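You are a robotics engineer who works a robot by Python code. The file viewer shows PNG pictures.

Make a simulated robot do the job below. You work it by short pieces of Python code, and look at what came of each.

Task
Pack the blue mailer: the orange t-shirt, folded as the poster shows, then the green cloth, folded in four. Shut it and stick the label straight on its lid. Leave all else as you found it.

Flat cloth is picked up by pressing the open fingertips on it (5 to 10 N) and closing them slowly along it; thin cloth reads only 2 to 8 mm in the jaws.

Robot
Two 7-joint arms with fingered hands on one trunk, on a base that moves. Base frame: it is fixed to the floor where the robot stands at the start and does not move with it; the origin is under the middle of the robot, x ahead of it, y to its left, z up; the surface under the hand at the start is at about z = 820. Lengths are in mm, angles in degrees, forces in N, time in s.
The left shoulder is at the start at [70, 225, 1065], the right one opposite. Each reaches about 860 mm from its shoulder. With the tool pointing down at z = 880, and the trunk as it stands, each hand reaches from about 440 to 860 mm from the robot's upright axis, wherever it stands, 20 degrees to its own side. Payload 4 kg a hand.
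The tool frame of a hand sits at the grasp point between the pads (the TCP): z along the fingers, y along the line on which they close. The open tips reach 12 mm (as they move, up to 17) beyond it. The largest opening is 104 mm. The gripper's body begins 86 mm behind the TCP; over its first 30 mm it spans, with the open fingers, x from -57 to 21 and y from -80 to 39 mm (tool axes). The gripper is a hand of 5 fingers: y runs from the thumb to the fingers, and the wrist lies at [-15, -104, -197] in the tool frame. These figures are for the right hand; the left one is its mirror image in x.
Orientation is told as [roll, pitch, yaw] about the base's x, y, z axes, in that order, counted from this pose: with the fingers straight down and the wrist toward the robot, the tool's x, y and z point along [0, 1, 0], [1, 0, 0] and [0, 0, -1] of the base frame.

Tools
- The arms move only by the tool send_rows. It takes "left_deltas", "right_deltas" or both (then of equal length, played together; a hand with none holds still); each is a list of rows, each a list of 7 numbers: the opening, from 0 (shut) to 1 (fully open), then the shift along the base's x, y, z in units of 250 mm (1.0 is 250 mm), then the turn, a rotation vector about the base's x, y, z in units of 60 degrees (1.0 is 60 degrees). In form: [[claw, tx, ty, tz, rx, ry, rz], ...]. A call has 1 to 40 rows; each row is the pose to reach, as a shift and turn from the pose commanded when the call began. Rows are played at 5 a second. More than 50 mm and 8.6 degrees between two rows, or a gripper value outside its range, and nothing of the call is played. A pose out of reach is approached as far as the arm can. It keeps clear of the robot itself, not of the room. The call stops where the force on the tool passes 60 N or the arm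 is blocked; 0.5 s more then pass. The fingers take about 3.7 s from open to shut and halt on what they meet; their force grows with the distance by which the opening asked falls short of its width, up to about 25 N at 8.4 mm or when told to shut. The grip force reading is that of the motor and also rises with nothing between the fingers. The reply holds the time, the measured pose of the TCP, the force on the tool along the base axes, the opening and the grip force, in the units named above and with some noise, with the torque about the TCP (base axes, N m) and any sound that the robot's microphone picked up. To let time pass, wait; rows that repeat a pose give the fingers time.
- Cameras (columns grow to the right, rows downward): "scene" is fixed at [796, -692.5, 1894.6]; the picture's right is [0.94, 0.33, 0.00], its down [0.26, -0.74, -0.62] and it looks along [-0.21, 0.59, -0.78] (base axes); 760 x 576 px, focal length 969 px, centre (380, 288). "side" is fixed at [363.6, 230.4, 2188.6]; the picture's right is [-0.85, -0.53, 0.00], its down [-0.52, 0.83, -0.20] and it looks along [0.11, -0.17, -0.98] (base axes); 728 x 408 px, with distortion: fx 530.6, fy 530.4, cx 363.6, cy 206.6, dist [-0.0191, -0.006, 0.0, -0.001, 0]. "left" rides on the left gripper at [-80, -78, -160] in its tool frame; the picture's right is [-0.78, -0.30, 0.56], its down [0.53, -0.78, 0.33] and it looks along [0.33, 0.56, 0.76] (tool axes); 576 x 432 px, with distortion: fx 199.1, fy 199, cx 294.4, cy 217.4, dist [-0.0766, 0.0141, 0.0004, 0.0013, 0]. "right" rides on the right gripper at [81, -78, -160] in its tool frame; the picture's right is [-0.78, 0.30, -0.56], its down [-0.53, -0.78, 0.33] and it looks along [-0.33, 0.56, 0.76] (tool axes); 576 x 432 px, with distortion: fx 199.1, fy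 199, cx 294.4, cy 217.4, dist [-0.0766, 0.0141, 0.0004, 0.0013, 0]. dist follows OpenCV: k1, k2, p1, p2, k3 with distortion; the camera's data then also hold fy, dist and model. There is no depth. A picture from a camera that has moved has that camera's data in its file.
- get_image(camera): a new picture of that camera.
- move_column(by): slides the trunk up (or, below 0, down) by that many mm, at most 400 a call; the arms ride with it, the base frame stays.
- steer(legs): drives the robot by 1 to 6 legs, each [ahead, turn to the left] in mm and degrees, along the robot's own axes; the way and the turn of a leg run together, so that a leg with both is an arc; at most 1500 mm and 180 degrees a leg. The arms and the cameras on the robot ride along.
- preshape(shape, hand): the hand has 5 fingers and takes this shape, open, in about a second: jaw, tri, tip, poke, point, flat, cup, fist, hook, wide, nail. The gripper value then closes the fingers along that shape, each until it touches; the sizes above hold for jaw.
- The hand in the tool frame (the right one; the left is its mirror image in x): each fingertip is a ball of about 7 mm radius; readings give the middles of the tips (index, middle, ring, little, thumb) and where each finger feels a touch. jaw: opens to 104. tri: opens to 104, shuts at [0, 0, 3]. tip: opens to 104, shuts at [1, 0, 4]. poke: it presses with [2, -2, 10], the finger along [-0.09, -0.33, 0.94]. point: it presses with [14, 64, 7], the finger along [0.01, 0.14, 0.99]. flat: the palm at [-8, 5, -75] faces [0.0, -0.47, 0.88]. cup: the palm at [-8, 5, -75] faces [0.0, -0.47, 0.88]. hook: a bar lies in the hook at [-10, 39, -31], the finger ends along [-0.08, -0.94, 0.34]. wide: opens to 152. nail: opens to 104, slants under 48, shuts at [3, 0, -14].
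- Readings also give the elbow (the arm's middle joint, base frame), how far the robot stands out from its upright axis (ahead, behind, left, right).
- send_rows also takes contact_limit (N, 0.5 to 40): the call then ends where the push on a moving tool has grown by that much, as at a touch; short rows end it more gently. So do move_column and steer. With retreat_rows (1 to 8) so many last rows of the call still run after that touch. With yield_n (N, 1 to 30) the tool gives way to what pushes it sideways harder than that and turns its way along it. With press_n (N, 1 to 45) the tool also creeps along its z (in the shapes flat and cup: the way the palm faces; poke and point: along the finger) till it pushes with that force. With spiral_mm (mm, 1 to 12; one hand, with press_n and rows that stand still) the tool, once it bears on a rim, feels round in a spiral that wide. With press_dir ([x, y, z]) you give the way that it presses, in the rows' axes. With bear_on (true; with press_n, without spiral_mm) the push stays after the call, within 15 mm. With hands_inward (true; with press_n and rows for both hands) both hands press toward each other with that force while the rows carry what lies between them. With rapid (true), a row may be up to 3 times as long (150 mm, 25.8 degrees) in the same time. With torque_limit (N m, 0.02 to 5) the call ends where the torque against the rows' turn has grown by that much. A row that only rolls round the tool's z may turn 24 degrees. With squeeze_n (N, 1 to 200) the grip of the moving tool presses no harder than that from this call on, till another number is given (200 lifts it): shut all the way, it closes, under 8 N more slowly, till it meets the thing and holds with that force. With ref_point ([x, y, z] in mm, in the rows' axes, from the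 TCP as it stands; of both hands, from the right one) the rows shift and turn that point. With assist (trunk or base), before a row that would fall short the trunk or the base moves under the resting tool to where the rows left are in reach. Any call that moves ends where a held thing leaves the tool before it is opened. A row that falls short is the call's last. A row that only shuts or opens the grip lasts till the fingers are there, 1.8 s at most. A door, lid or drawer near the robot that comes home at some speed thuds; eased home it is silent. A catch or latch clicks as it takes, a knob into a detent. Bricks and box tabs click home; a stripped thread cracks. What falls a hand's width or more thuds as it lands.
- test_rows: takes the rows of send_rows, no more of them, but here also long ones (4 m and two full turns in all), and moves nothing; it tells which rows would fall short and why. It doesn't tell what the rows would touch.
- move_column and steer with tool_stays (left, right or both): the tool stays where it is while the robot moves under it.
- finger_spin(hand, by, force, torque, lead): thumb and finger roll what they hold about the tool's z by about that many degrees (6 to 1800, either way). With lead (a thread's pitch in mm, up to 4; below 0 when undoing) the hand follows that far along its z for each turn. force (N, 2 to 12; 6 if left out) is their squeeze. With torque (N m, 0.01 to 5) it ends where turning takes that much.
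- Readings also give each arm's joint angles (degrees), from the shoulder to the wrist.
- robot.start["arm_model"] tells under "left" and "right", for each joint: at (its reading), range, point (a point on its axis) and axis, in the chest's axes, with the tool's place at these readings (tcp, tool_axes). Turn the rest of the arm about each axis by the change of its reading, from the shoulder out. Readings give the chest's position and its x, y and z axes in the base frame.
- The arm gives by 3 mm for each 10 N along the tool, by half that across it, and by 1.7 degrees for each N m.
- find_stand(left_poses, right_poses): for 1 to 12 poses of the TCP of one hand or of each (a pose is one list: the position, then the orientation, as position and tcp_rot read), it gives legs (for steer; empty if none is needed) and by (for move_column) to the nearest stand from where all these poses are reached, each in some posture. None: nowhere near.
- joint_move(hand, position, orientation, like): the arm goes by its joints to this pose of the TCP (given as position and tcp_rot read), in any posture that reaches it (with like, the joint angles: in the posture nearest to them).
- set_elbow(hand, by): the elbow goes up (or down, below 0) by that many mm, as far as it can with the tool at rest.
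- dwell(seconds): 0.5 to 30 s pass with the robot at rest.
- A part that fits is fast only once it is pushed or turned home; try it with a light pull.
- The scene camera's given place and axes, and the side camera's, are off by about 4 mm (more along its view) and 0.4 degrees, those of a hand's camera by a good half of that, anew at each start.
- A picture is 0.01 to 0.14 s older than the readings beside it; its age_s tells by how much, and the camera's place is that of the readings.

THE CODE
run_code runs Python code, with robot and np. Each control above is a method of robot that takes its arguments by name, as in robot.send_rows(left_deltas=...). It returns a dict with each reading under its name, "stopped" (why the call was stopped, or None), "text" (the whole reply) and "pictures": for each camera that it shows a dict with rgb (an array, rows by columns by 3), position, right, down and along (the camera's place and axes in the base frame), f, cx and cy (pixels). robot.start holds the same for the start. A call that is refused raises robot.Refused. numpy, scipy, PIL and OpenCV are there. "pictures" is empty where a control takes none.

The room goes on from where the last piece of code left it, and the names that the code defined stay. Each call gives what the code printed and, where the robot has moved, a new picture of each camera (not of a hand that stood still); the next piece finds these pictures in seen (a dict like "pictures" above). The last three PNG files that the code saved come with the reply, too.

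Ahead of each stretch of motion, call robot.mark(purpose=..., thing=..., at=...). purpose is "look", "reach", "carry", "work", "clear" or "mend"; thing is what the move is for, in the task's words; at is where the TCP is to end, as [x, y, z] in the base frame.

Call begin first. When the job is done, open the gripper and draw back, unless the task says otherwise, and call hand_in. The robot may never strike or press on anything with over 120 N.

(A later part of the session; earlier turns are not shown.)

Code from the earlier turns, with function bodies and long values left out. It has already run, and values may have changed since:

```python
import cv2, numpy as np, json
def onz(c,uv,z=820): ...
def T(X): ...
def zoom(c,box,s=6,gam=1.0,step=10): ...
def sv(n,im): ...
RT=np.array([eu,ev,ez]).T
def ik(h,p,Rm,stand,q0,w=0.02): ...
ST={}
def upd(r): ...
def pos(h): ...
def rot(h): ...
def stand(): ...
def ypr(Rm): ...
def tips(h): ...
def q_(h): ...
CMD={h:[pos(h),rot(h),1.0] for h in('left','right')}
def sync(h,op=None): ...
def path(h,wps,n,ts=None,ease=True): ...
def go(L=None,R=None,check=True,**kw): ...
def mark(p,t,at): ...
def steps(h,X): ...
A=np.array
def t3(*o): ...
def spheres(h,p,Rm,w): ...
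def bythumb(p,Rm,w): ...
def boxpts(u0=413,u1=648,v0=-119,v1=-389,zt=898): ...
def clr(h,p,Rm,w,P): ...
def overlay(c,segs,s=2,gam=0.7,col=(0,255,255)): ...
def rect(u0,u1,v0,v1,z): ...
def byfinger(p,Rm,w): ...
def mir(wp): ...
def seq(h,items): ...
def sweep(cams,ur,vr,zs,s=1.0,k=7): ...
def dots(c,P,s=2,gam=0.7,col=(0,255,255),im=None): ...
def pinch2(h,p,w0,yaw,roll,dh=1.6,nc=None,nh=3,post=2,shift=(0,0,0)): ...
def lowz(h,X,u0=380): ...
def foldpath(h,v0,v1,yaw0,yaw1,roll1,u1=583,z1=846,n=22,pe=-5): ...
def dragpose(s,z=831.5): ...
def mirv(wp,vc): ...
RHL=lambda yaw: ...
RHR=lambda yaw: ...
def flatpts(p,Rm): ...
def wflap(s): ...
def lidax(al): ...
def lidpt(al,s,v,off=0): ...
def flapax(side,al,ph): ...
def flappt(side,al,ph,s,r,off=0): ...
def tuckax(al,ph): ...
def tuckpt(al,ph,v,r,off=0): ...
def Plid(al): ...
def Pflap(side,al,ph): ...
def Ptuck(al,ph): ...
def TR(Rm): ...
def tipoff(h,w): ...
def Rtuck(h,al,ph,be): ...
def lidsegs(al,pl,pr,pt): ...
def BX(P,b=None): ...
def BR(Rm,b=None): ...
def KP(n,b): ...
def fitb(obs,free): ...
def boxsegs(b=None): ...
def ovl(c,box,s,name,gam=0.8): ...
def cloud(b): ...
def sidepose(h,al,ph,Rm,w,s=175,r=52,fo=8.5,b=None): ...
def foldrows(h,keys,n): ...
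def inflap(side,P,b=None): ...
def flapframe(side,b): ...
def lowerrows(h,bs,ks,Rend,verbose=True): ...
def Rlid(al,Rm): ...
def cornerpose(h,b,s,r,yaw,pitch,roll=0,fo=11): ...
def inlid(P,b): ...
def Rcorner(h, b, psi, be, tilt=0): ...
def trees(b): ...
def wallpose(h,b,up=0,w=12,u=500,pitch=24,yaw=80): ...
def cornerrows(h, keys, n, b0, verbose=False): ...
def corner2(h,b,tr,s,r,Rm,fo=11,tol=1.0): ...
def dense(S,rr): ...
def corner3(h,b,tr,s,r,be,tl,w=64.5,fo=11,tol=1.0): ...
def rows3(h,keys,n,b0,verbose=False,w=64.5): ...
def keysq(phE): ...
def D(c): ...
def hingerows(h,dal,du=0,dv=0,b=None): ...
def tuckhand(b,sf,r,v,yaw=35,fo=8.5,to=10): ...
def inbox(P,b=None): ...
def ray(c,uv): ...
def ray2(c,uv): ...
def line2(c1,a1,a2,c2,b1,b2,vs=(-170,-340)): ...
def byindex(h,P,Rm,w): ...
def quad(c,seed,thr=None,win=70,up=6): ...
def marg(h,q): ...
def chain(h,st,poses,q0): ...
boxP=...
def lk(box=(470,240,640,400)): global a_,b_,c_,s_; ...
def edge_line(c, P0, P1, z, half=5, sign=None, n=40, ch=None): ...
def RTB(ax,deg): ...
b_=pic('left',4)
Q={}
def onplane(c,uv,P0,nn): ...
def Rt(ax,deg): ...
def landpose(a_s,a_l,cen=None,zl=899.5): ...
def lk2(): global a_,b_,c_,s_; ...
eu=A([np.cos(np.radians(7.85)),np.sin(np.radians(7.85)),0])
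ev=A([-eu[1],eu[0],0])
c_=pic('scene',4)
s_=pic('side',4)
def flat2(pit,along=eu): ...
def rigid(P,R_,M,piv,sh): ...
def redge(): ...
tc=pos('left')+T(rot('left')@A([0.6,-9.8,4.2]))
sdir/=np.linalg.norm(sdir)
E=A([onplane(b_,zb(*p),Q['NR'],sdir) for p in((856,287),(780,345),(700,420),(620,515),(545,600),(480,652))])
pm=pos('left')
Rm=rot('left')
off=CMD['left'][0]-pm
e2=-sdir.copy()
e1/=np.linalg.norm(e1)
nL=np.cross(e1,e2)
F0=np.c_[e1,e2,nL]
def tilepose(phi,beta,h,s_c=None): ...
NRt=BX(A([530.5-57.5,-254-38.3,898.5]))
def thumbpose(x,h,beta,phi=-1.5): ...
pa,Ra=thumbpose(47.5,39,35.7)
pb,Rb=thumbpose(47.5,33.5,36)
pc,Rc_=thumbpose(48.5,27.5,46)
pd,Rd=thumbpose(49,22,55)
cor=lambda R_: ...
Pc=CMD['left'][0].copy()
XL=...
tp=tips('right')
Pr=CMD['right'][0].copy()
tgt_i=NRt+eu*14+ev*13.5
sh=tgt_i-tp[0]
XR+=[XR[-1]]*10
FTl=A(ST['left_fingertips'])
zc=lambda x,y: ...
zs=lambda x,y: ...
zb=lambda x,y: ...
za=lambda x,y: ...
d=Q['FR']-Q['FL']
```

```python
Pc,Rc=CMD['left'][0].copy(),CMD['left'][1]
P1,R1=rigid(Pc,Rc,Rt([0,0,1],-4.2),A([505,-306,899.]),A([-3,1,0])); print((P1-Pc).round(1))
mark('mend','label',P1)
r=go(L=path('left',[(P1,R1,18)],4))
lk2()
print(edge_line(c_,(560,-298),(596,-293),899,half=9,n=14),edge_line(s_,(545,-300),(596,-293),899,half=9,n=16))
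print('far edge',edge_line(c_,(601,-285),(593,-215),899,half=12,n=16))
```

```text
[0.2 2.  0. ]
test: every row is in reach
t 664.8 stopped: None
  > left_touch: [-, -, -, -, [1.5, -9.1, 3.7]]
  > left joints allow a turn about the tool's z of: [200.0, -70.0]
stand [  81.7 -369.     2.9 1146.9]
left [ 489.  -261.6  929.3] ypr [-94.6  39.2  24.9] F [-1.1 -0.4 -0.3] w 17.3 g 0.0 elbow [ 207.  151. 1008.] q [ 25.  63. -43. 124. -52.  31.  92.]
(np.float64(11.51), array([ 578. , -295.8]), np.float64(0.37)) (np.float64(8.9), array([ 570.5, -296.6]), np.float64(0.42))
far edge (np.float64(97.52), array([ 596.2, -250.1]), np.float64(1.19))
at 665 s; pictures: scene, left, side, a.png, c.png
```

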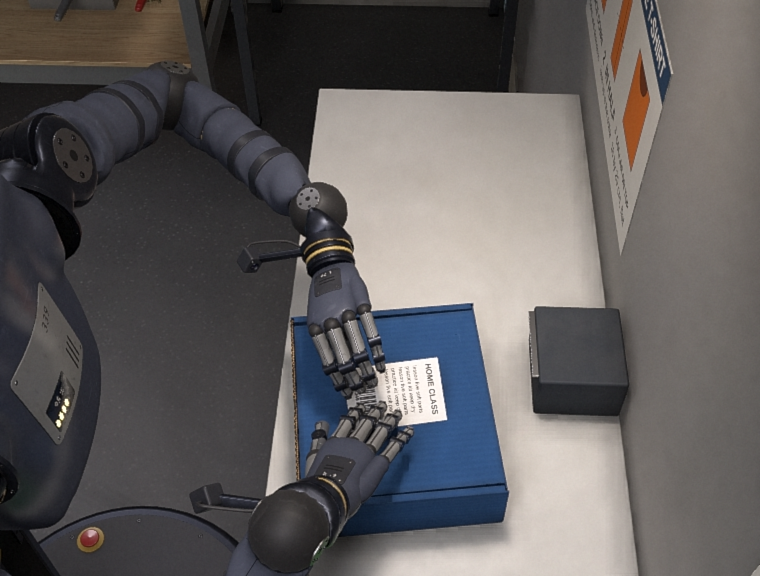

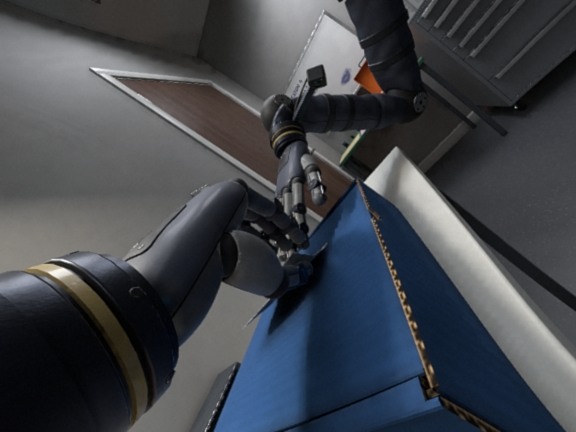

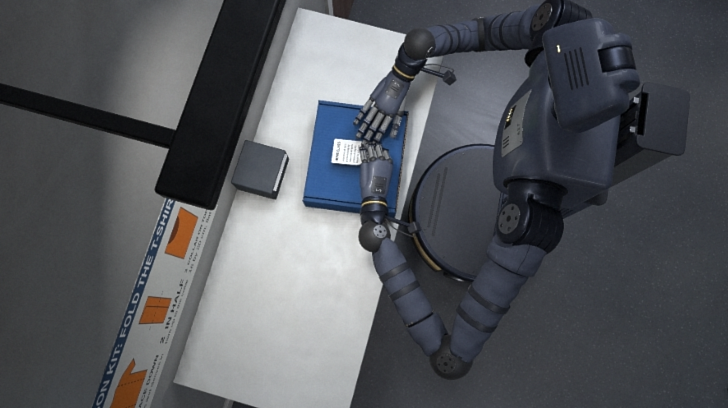

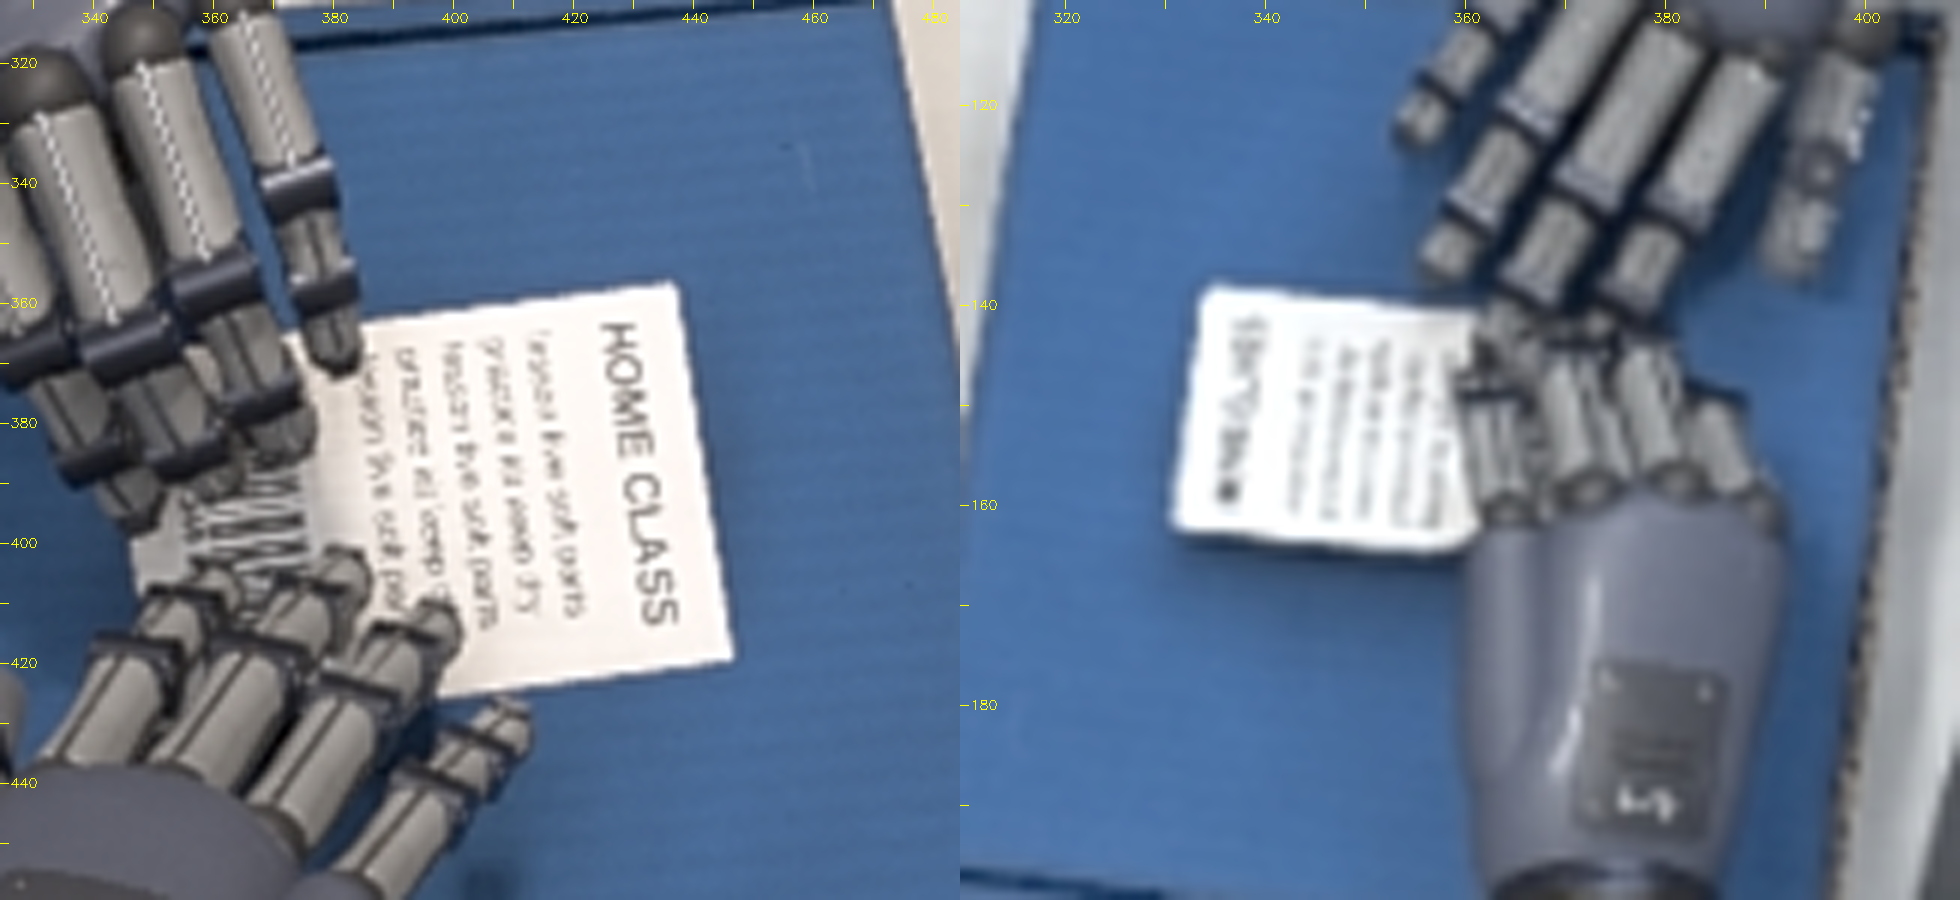

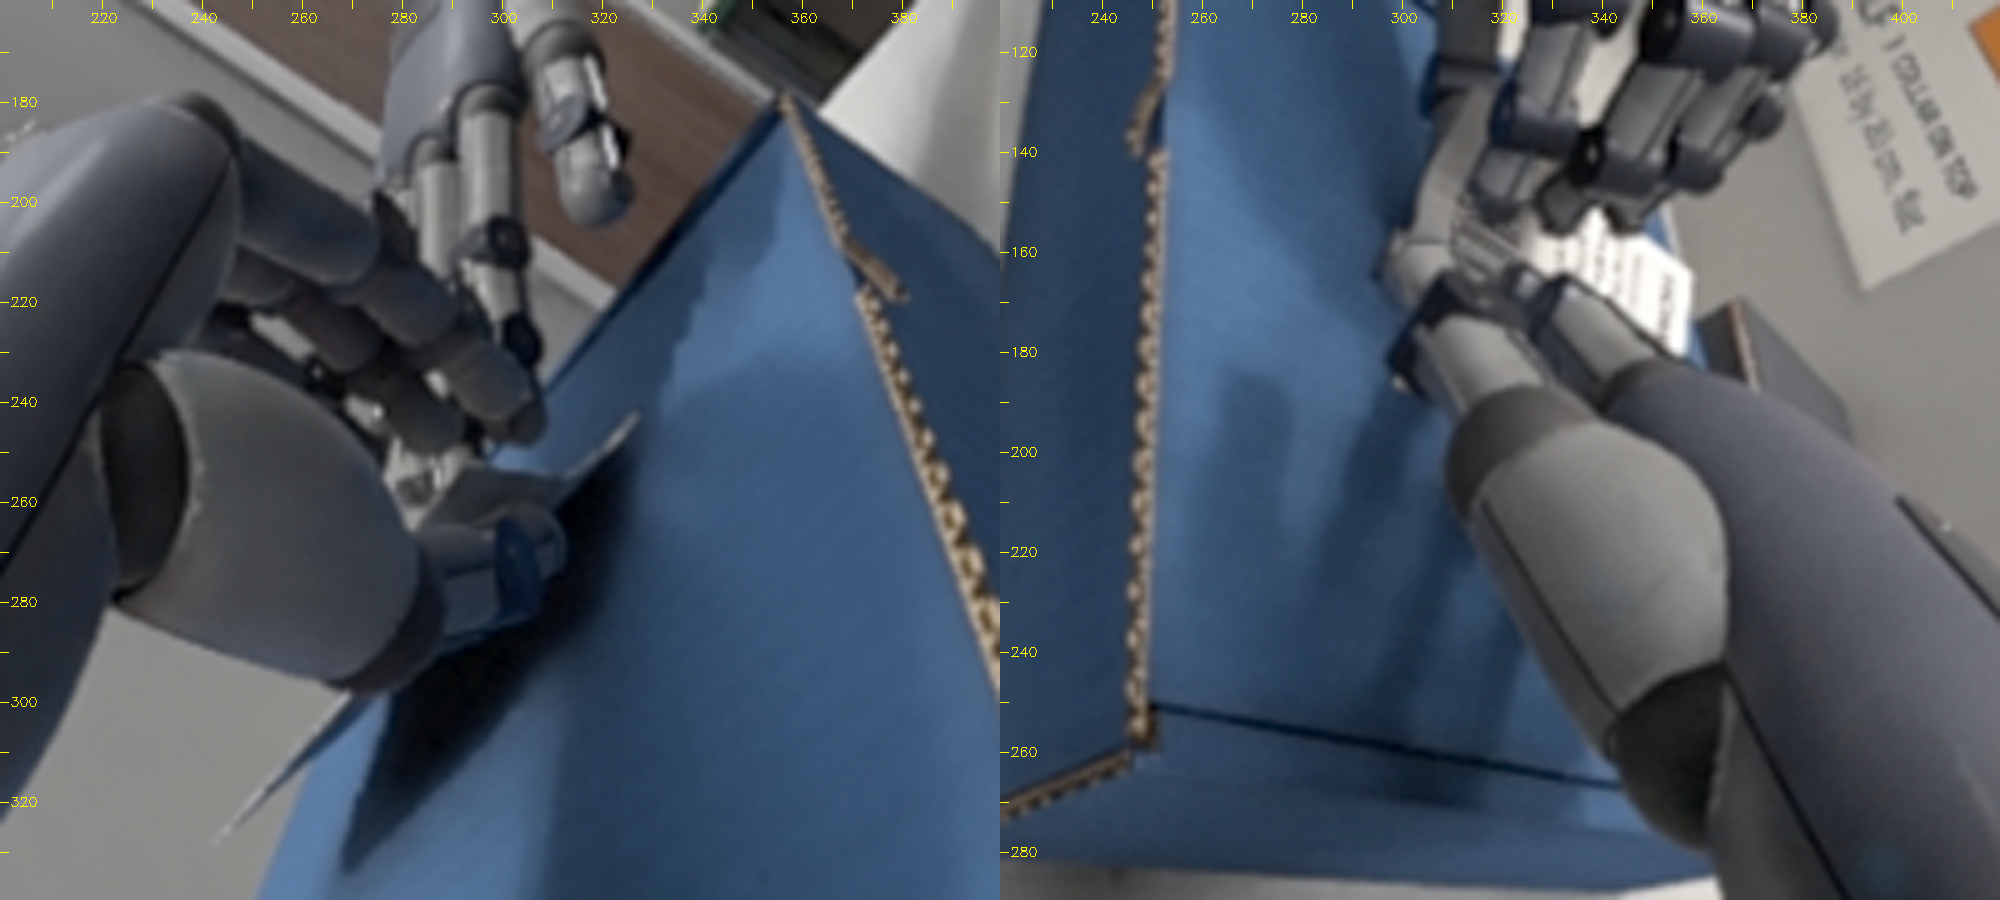

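```python
Q['FR']=t3((c_,zc(735,660)),(s_,zs(1203,285)))
Q['FL']=t3((c_,zc(678,282)),(s_,zs(1170,527)),(b_,zb(211,846)))
d=Q['FR']-Q['FL']; print(np.linalg.norm(d),'tilt',np.degrees(np.arcsin(-d[2]/np.linalg.norm(d))),'yaw',np.degrees(np.arctan2(d[1],d[0]))+90)
def edge3(P0,P1,zs_,half=8):
    # straight 3D edge from the two fixed cameras: intersect the two back-projected planes
    pl=[]
    for c in(c_,s_):
        yw,m,res=edge_line(c,P0,P1,zs_,half=half,n=24); dd=A([np.cos(np.radians(yw)),np.sin(np.radians(yw)),0]); M=A([m[0],m[1],zs_]); o=T(c['position'])
        nn=np.cross(dd,M-o); nn/=np.linalg.norm(nn); pl.append((nn,nn@o))
    dd=np.cross(pl[0][0],pl[1][0]); dd*=np.sign(dd[:2]@(A(P1)-A(P0))); dd/=np.linalg.norm(dd)
    mid=A([*(A(P0)+A(P1))/2,zs_]); X=np.linalg.solve(A([pl[0][0],pl[1][0],dd]),A([pl[0][1],pl[1][1],dd@mid]))
    return 'yaw %.2f slope %.2f'%(np.degrees(np.arctan2(dd[1],dd[0])),np.degrees(np.arcsin(dd[2]))),X.round(1)
print(edge3((553,-300),(598,-292),899))
sv('b.png',zoom(b_,(230,225,350,340),11,0.5))
```

```text
[ 603.4 -291.3  899.5] [0.2, 0.2]
[ 590.  -220.7  928.2] [0.7, 1.1, 0.9]
77.4086752658271 tilt 21.754017752966163 yaw 10.733514541665713
('yaw 10.08 slope 2.22', array([ 575.5, -296. ,  898.4]))
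at 665 s; pictures: b.png
```

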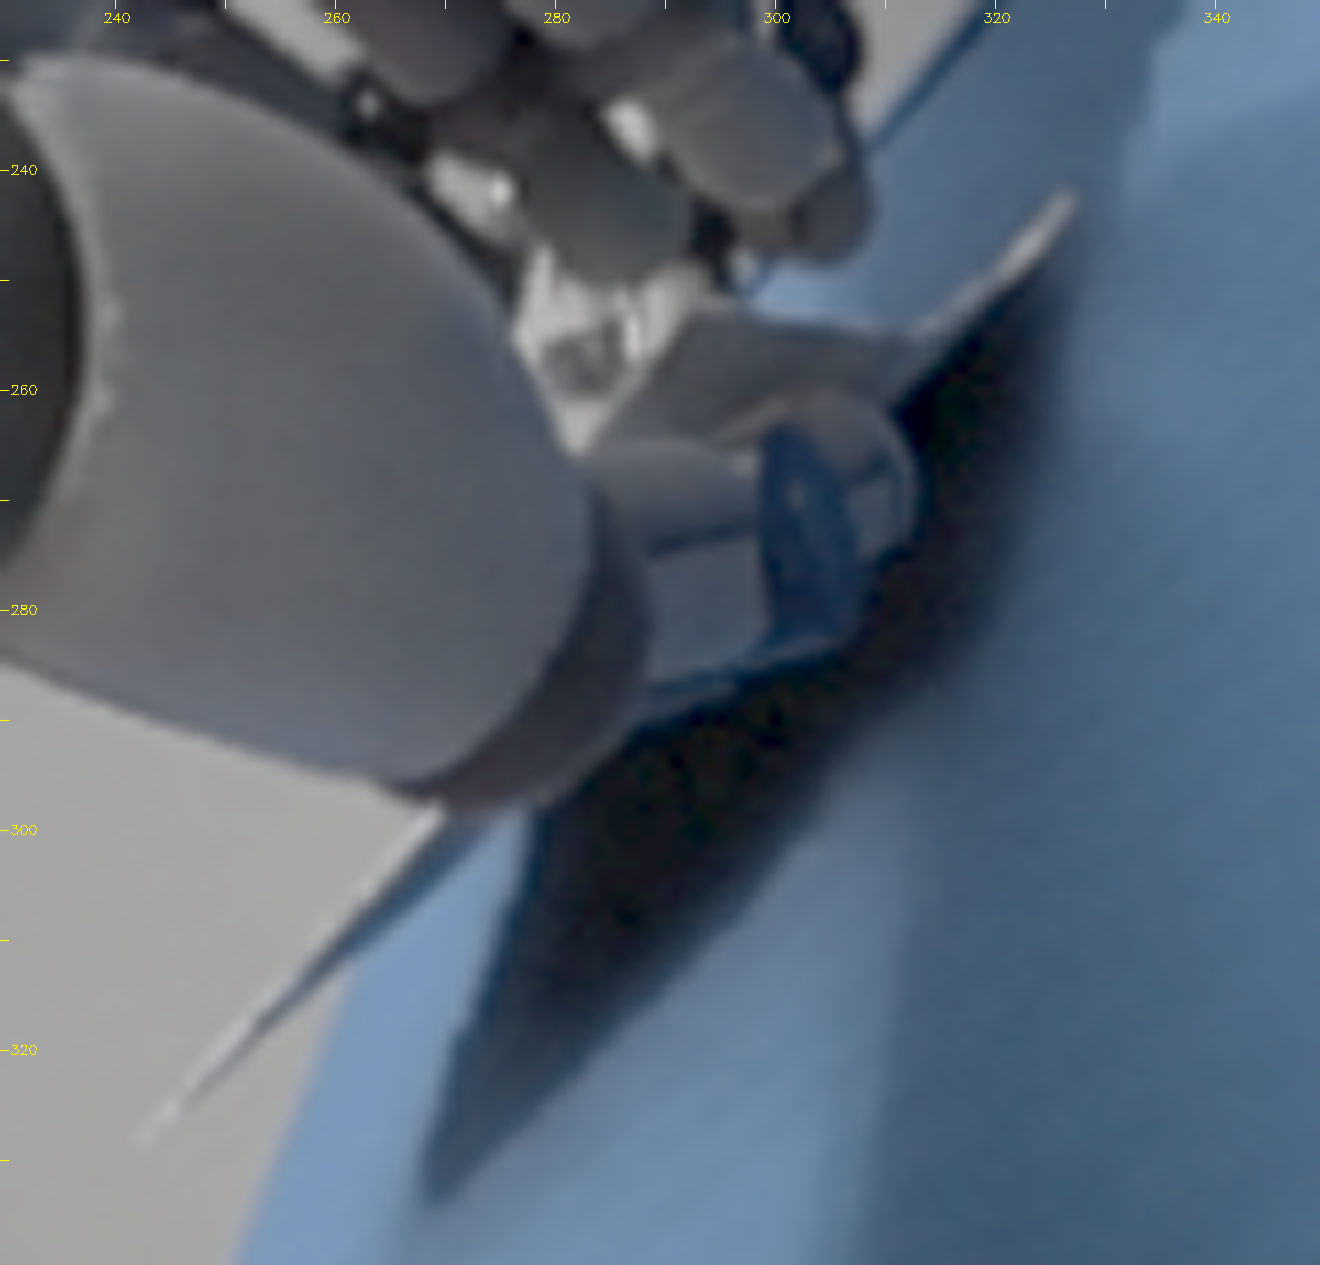

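```python
Pr=CMD['right'][0]+eu*3-ev*1-A([0,0,9])
X=path('right',[(Pr,None,104)],3)+seq('right',[(Pr,CMD['right'][1],104)]*6)
mark('work','label',Pr-[0,0,9])
r=go(R=X,press_n=7,press_dir=[0,0,-1],bear_on=True)
lk2(); print(tips('right').round(1))
try: print(edge3((556,-299),(597,-293),899))
except Exception as e: print(e)
sv('b.png',zoom(b_,(230,225,350,340),11,0.5))
```

```text
test: every row is in reach
t 667.1 stopped: None
  > left_mean force: [-0.42, -0.66, -0.64]
  > right_mean force: [-3.27, -1.99, 4.01]
  > right_still pressing with: 7
  > right_touch: [[11.6, 96.3, -21.2], [-10.4, 106.5, -16.1], -, -, -]
  > right joints allow a turn about the tool's z of: [30.0, -310.0]
stand [  80.8 -369.2    2.9 1146.9]
right [ 495.  -384.8  863.4] ypr [76.5  9.9 -7.4] F [-3.5 -0.1  6.2] w 0.0 g 0.1 elbow [ 283. -701.  859.] q [  18.   22.  -28.  128. -130.   83.  156.]
[[ 501.9 -292.2  903. ]
 [ 527.4 -286.7  904.3]
 [ 544.9 -303.8  907.6]
 [ 559.  -331.9  918.7]
 [ 462.4 -326.2  913.4]]
('yaw 8.48 slope 1.61', array([ 576.1, -293.3,  898.3]))
at 667 s; pictures: scene, right, side, a.png, c.png, b.png
```

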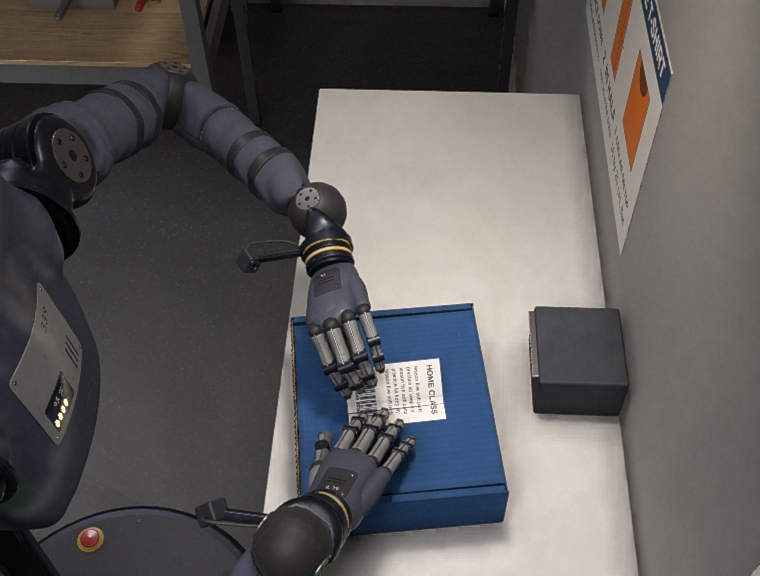

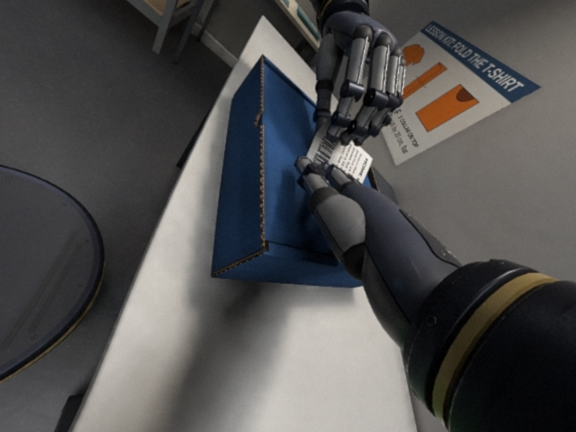

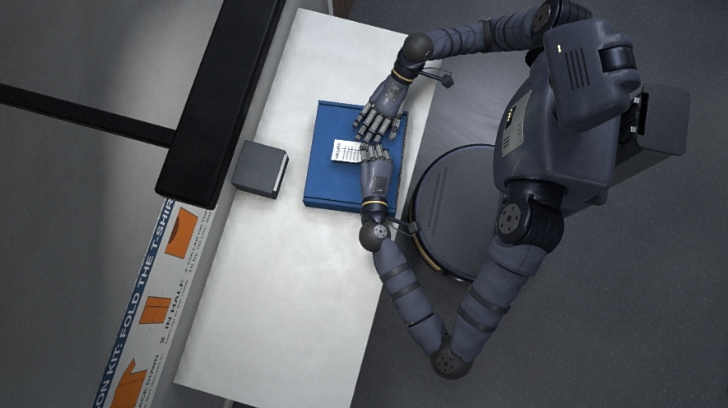

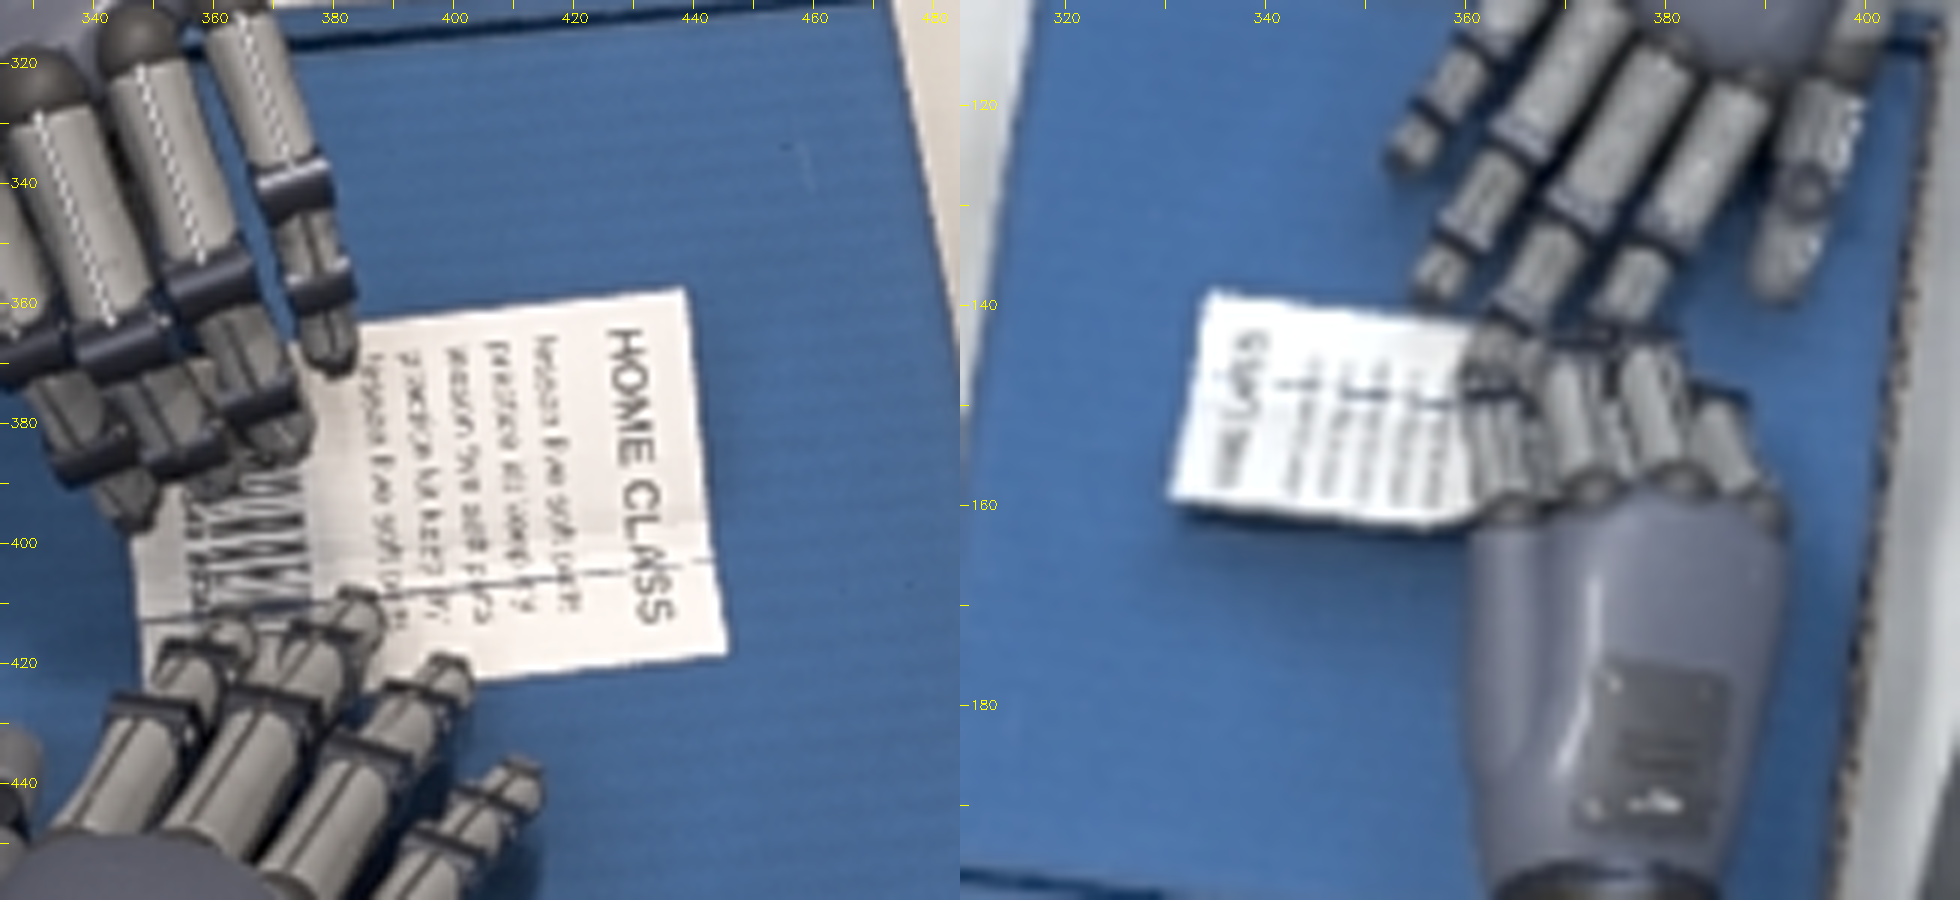

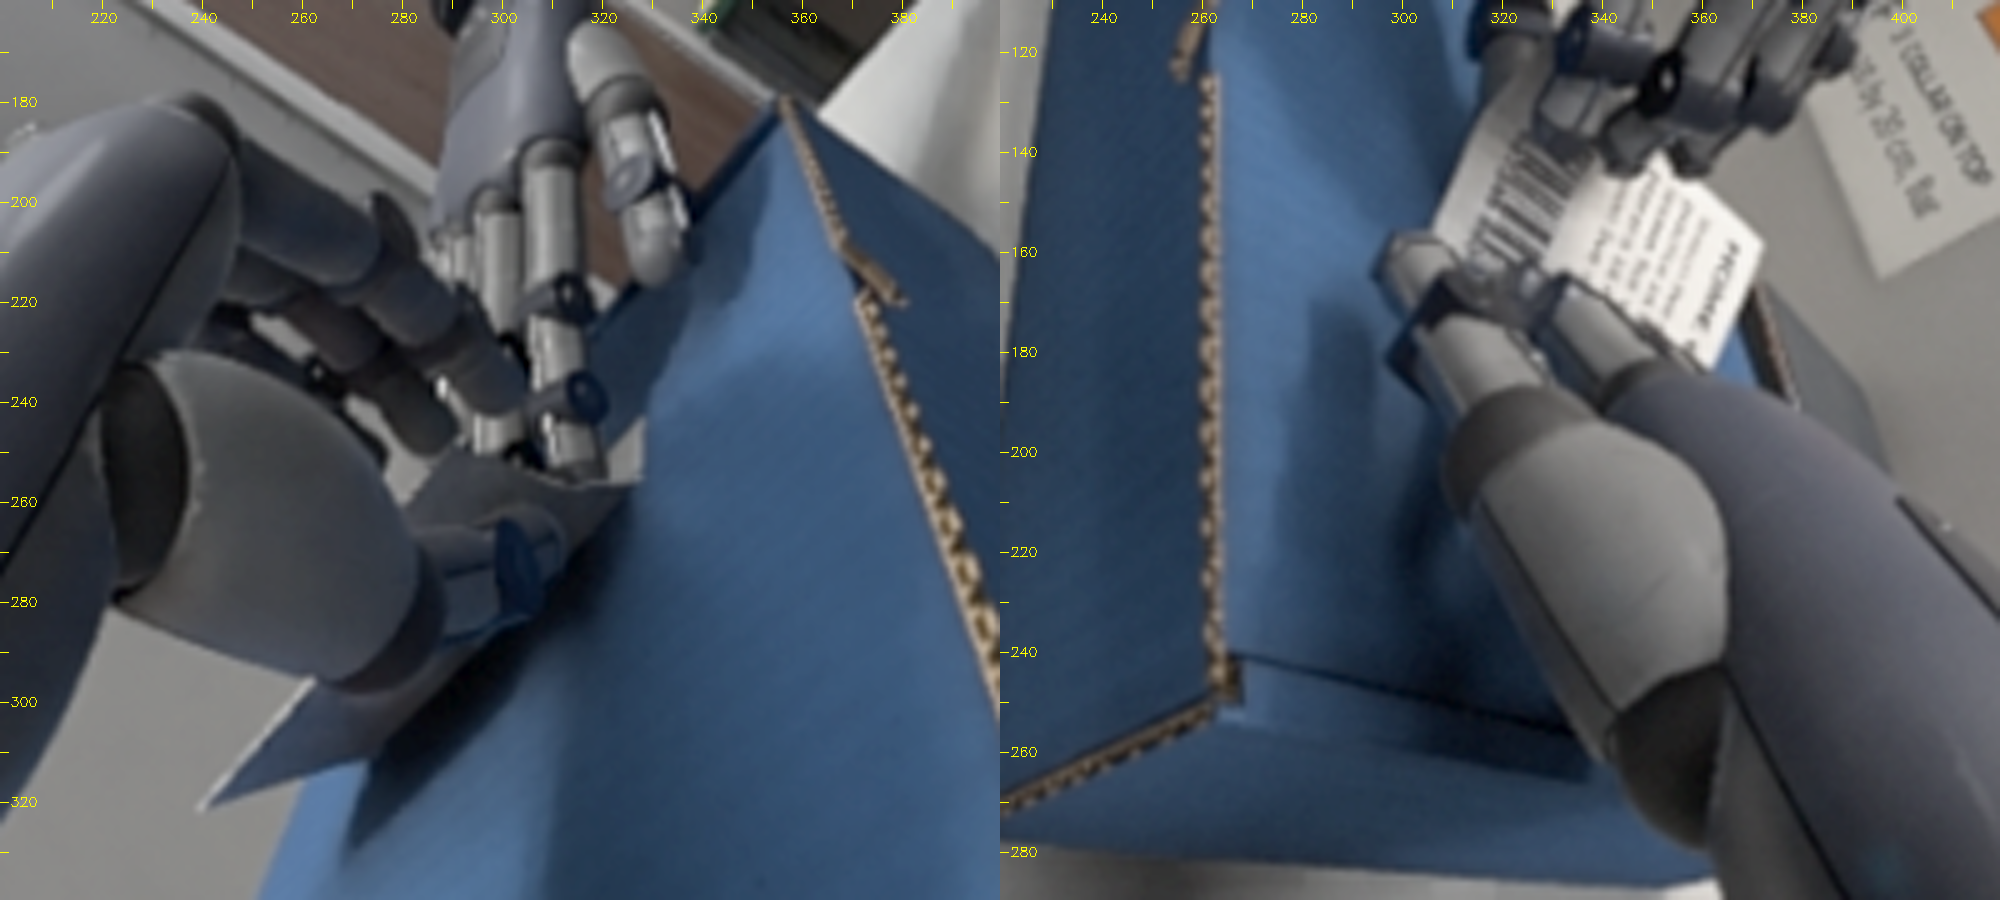

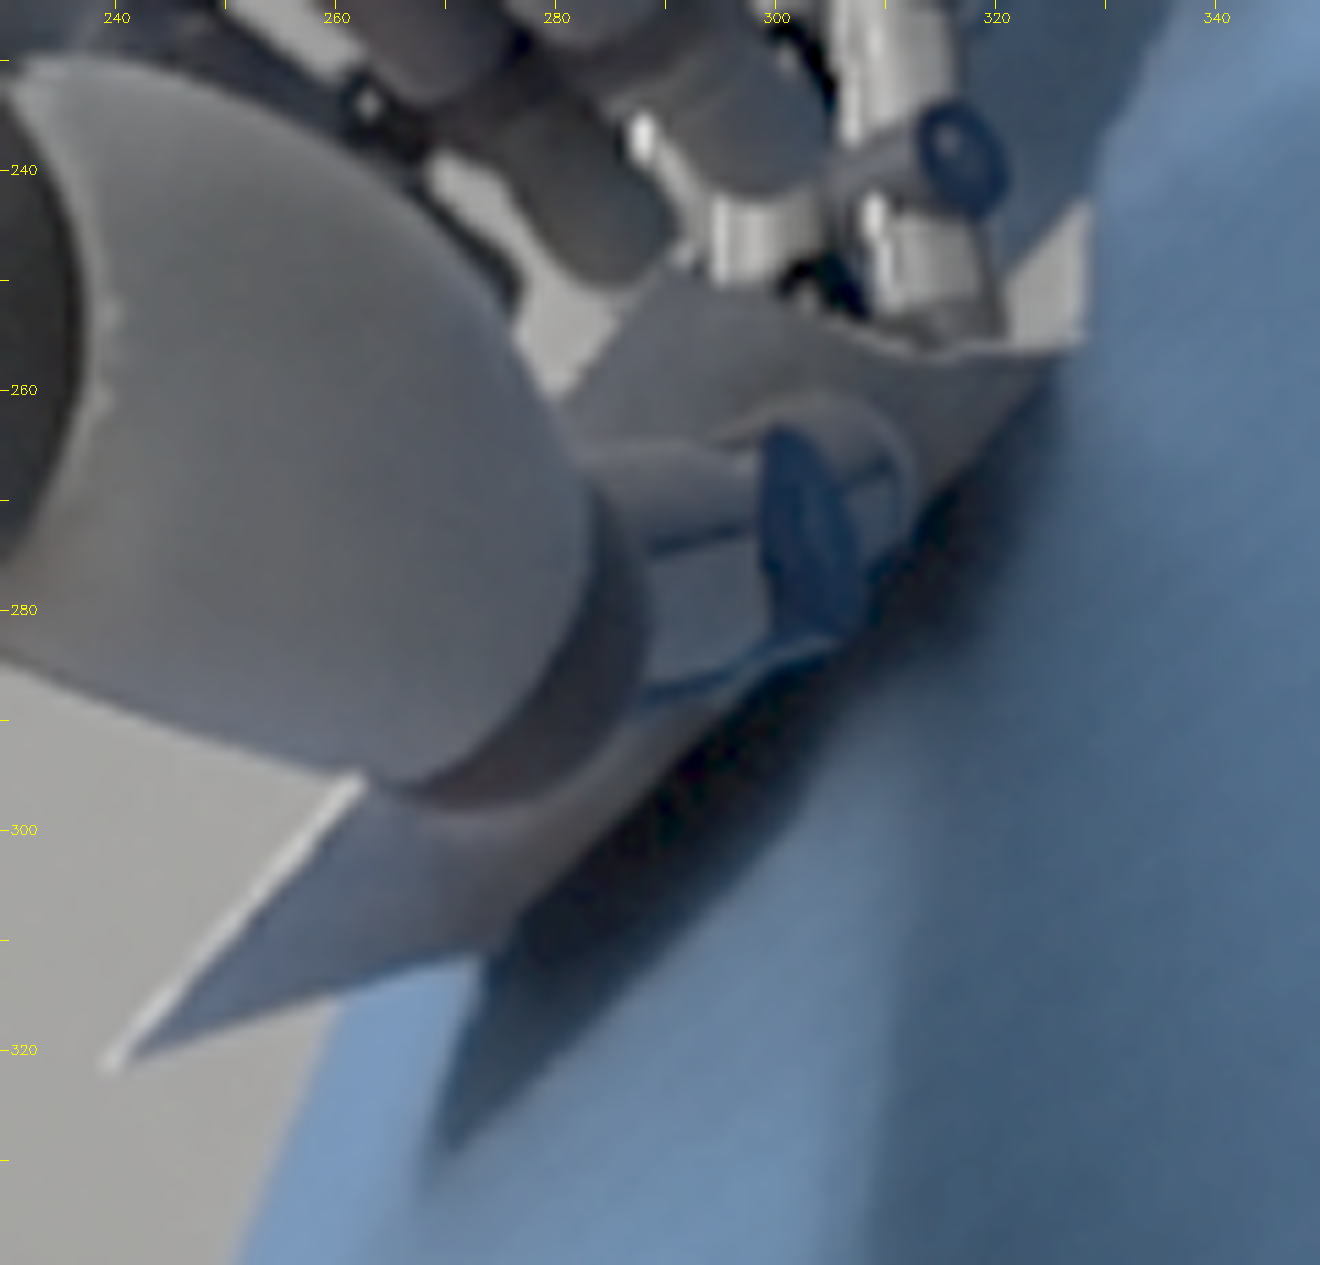

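```python
X=seq('right',[(CMD['right'][0],CMD['right'][1],104)]*9)
mark('work','label',CMD['right'][0])
r=go(R=X,press_n=16,press_dir=[0,0,-1],bear_on=True); print(tips('right').round(1))
Pc,Rc=CMD['left'][0].copy(),CMD['left'][1]
X=path('left',[(Pc+ev*8,Rc,18)],5,ease=False)
mark('clear','label',Pc+ev*60)
r=go(L=X)
lk2(); print(tips('right').round(1))
try: print(edge3((556,-297),(597,-290),899))
except Exception as e: print(e)
sv('b.png',zoom(b_,(230,225,350,340),11,0.5))
```

```text
test: every row is in reach
t 669.4 stopped: None
  > left_mean force: [-1.04, -0.19, -0.6]
  > right_mean force: [-2.2, -1.24, 13.06]
  > right_still pressing with: 16
  > right_touch: [[12.7, 95.3, -21.1], [-9.3, 107.4, -16.7], -, -, -]
  > right joints allow a turn about the tool's z of: [30.0, -360.0]
stand [  80.  -369.3    2.9 1146.9]
right [ 495.2 -383.2  859.1] ypr [76.5 12.  -7.6] F [-1.5  0.1 17.6] w 0.0 g 0.2 elbow [ 272. -704.  856.] q [  16.   23.  -27.  128. -130.   80.  154.]
[[ 502.7 -292.1  903.1]
 [ 527.1 -286.7  903.8]
 [ 544.6 -303.9  906.7]
 [ 558.5 -332.4  917. ]
 [ 462.  -326.4  910.7]]
test: every row is in reach
t 671.5 stopped: None
  > right_still pressing with: 16
  > right_touch: [[11.4, 93.5, -19.1], [-9.9, 104.1, -13.8], -, -, -]
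  > left joints allow a turn about the tool's z of: [200.0, -70.0]
stand [  80.  -368.9    2.9 1146.9]
left [ 487.4 -253.7  929.3] ypr [-94.6  39.2  25. ] F [ 0.3 -1.  -0.2] w 16.8 g 0.1 elbow [ 201.  154. 1011.] q [ 24.  64. -42. 123. -49.  32.  90.]
[[ 502.3 -293.   902.6]
 [ 526.6 -288.   903.8]
 [ 544.8 -303.   909.8]
 [ 558.7 -331.5  920.1]
 [ 462.2 -325.4  913.8]]
('yaw 8.02 slope 2.68', array([ 576.6, -293.9,  898.7]))
at 672 s; pictures: scene, left, side, a.png, c.png, b.png
```

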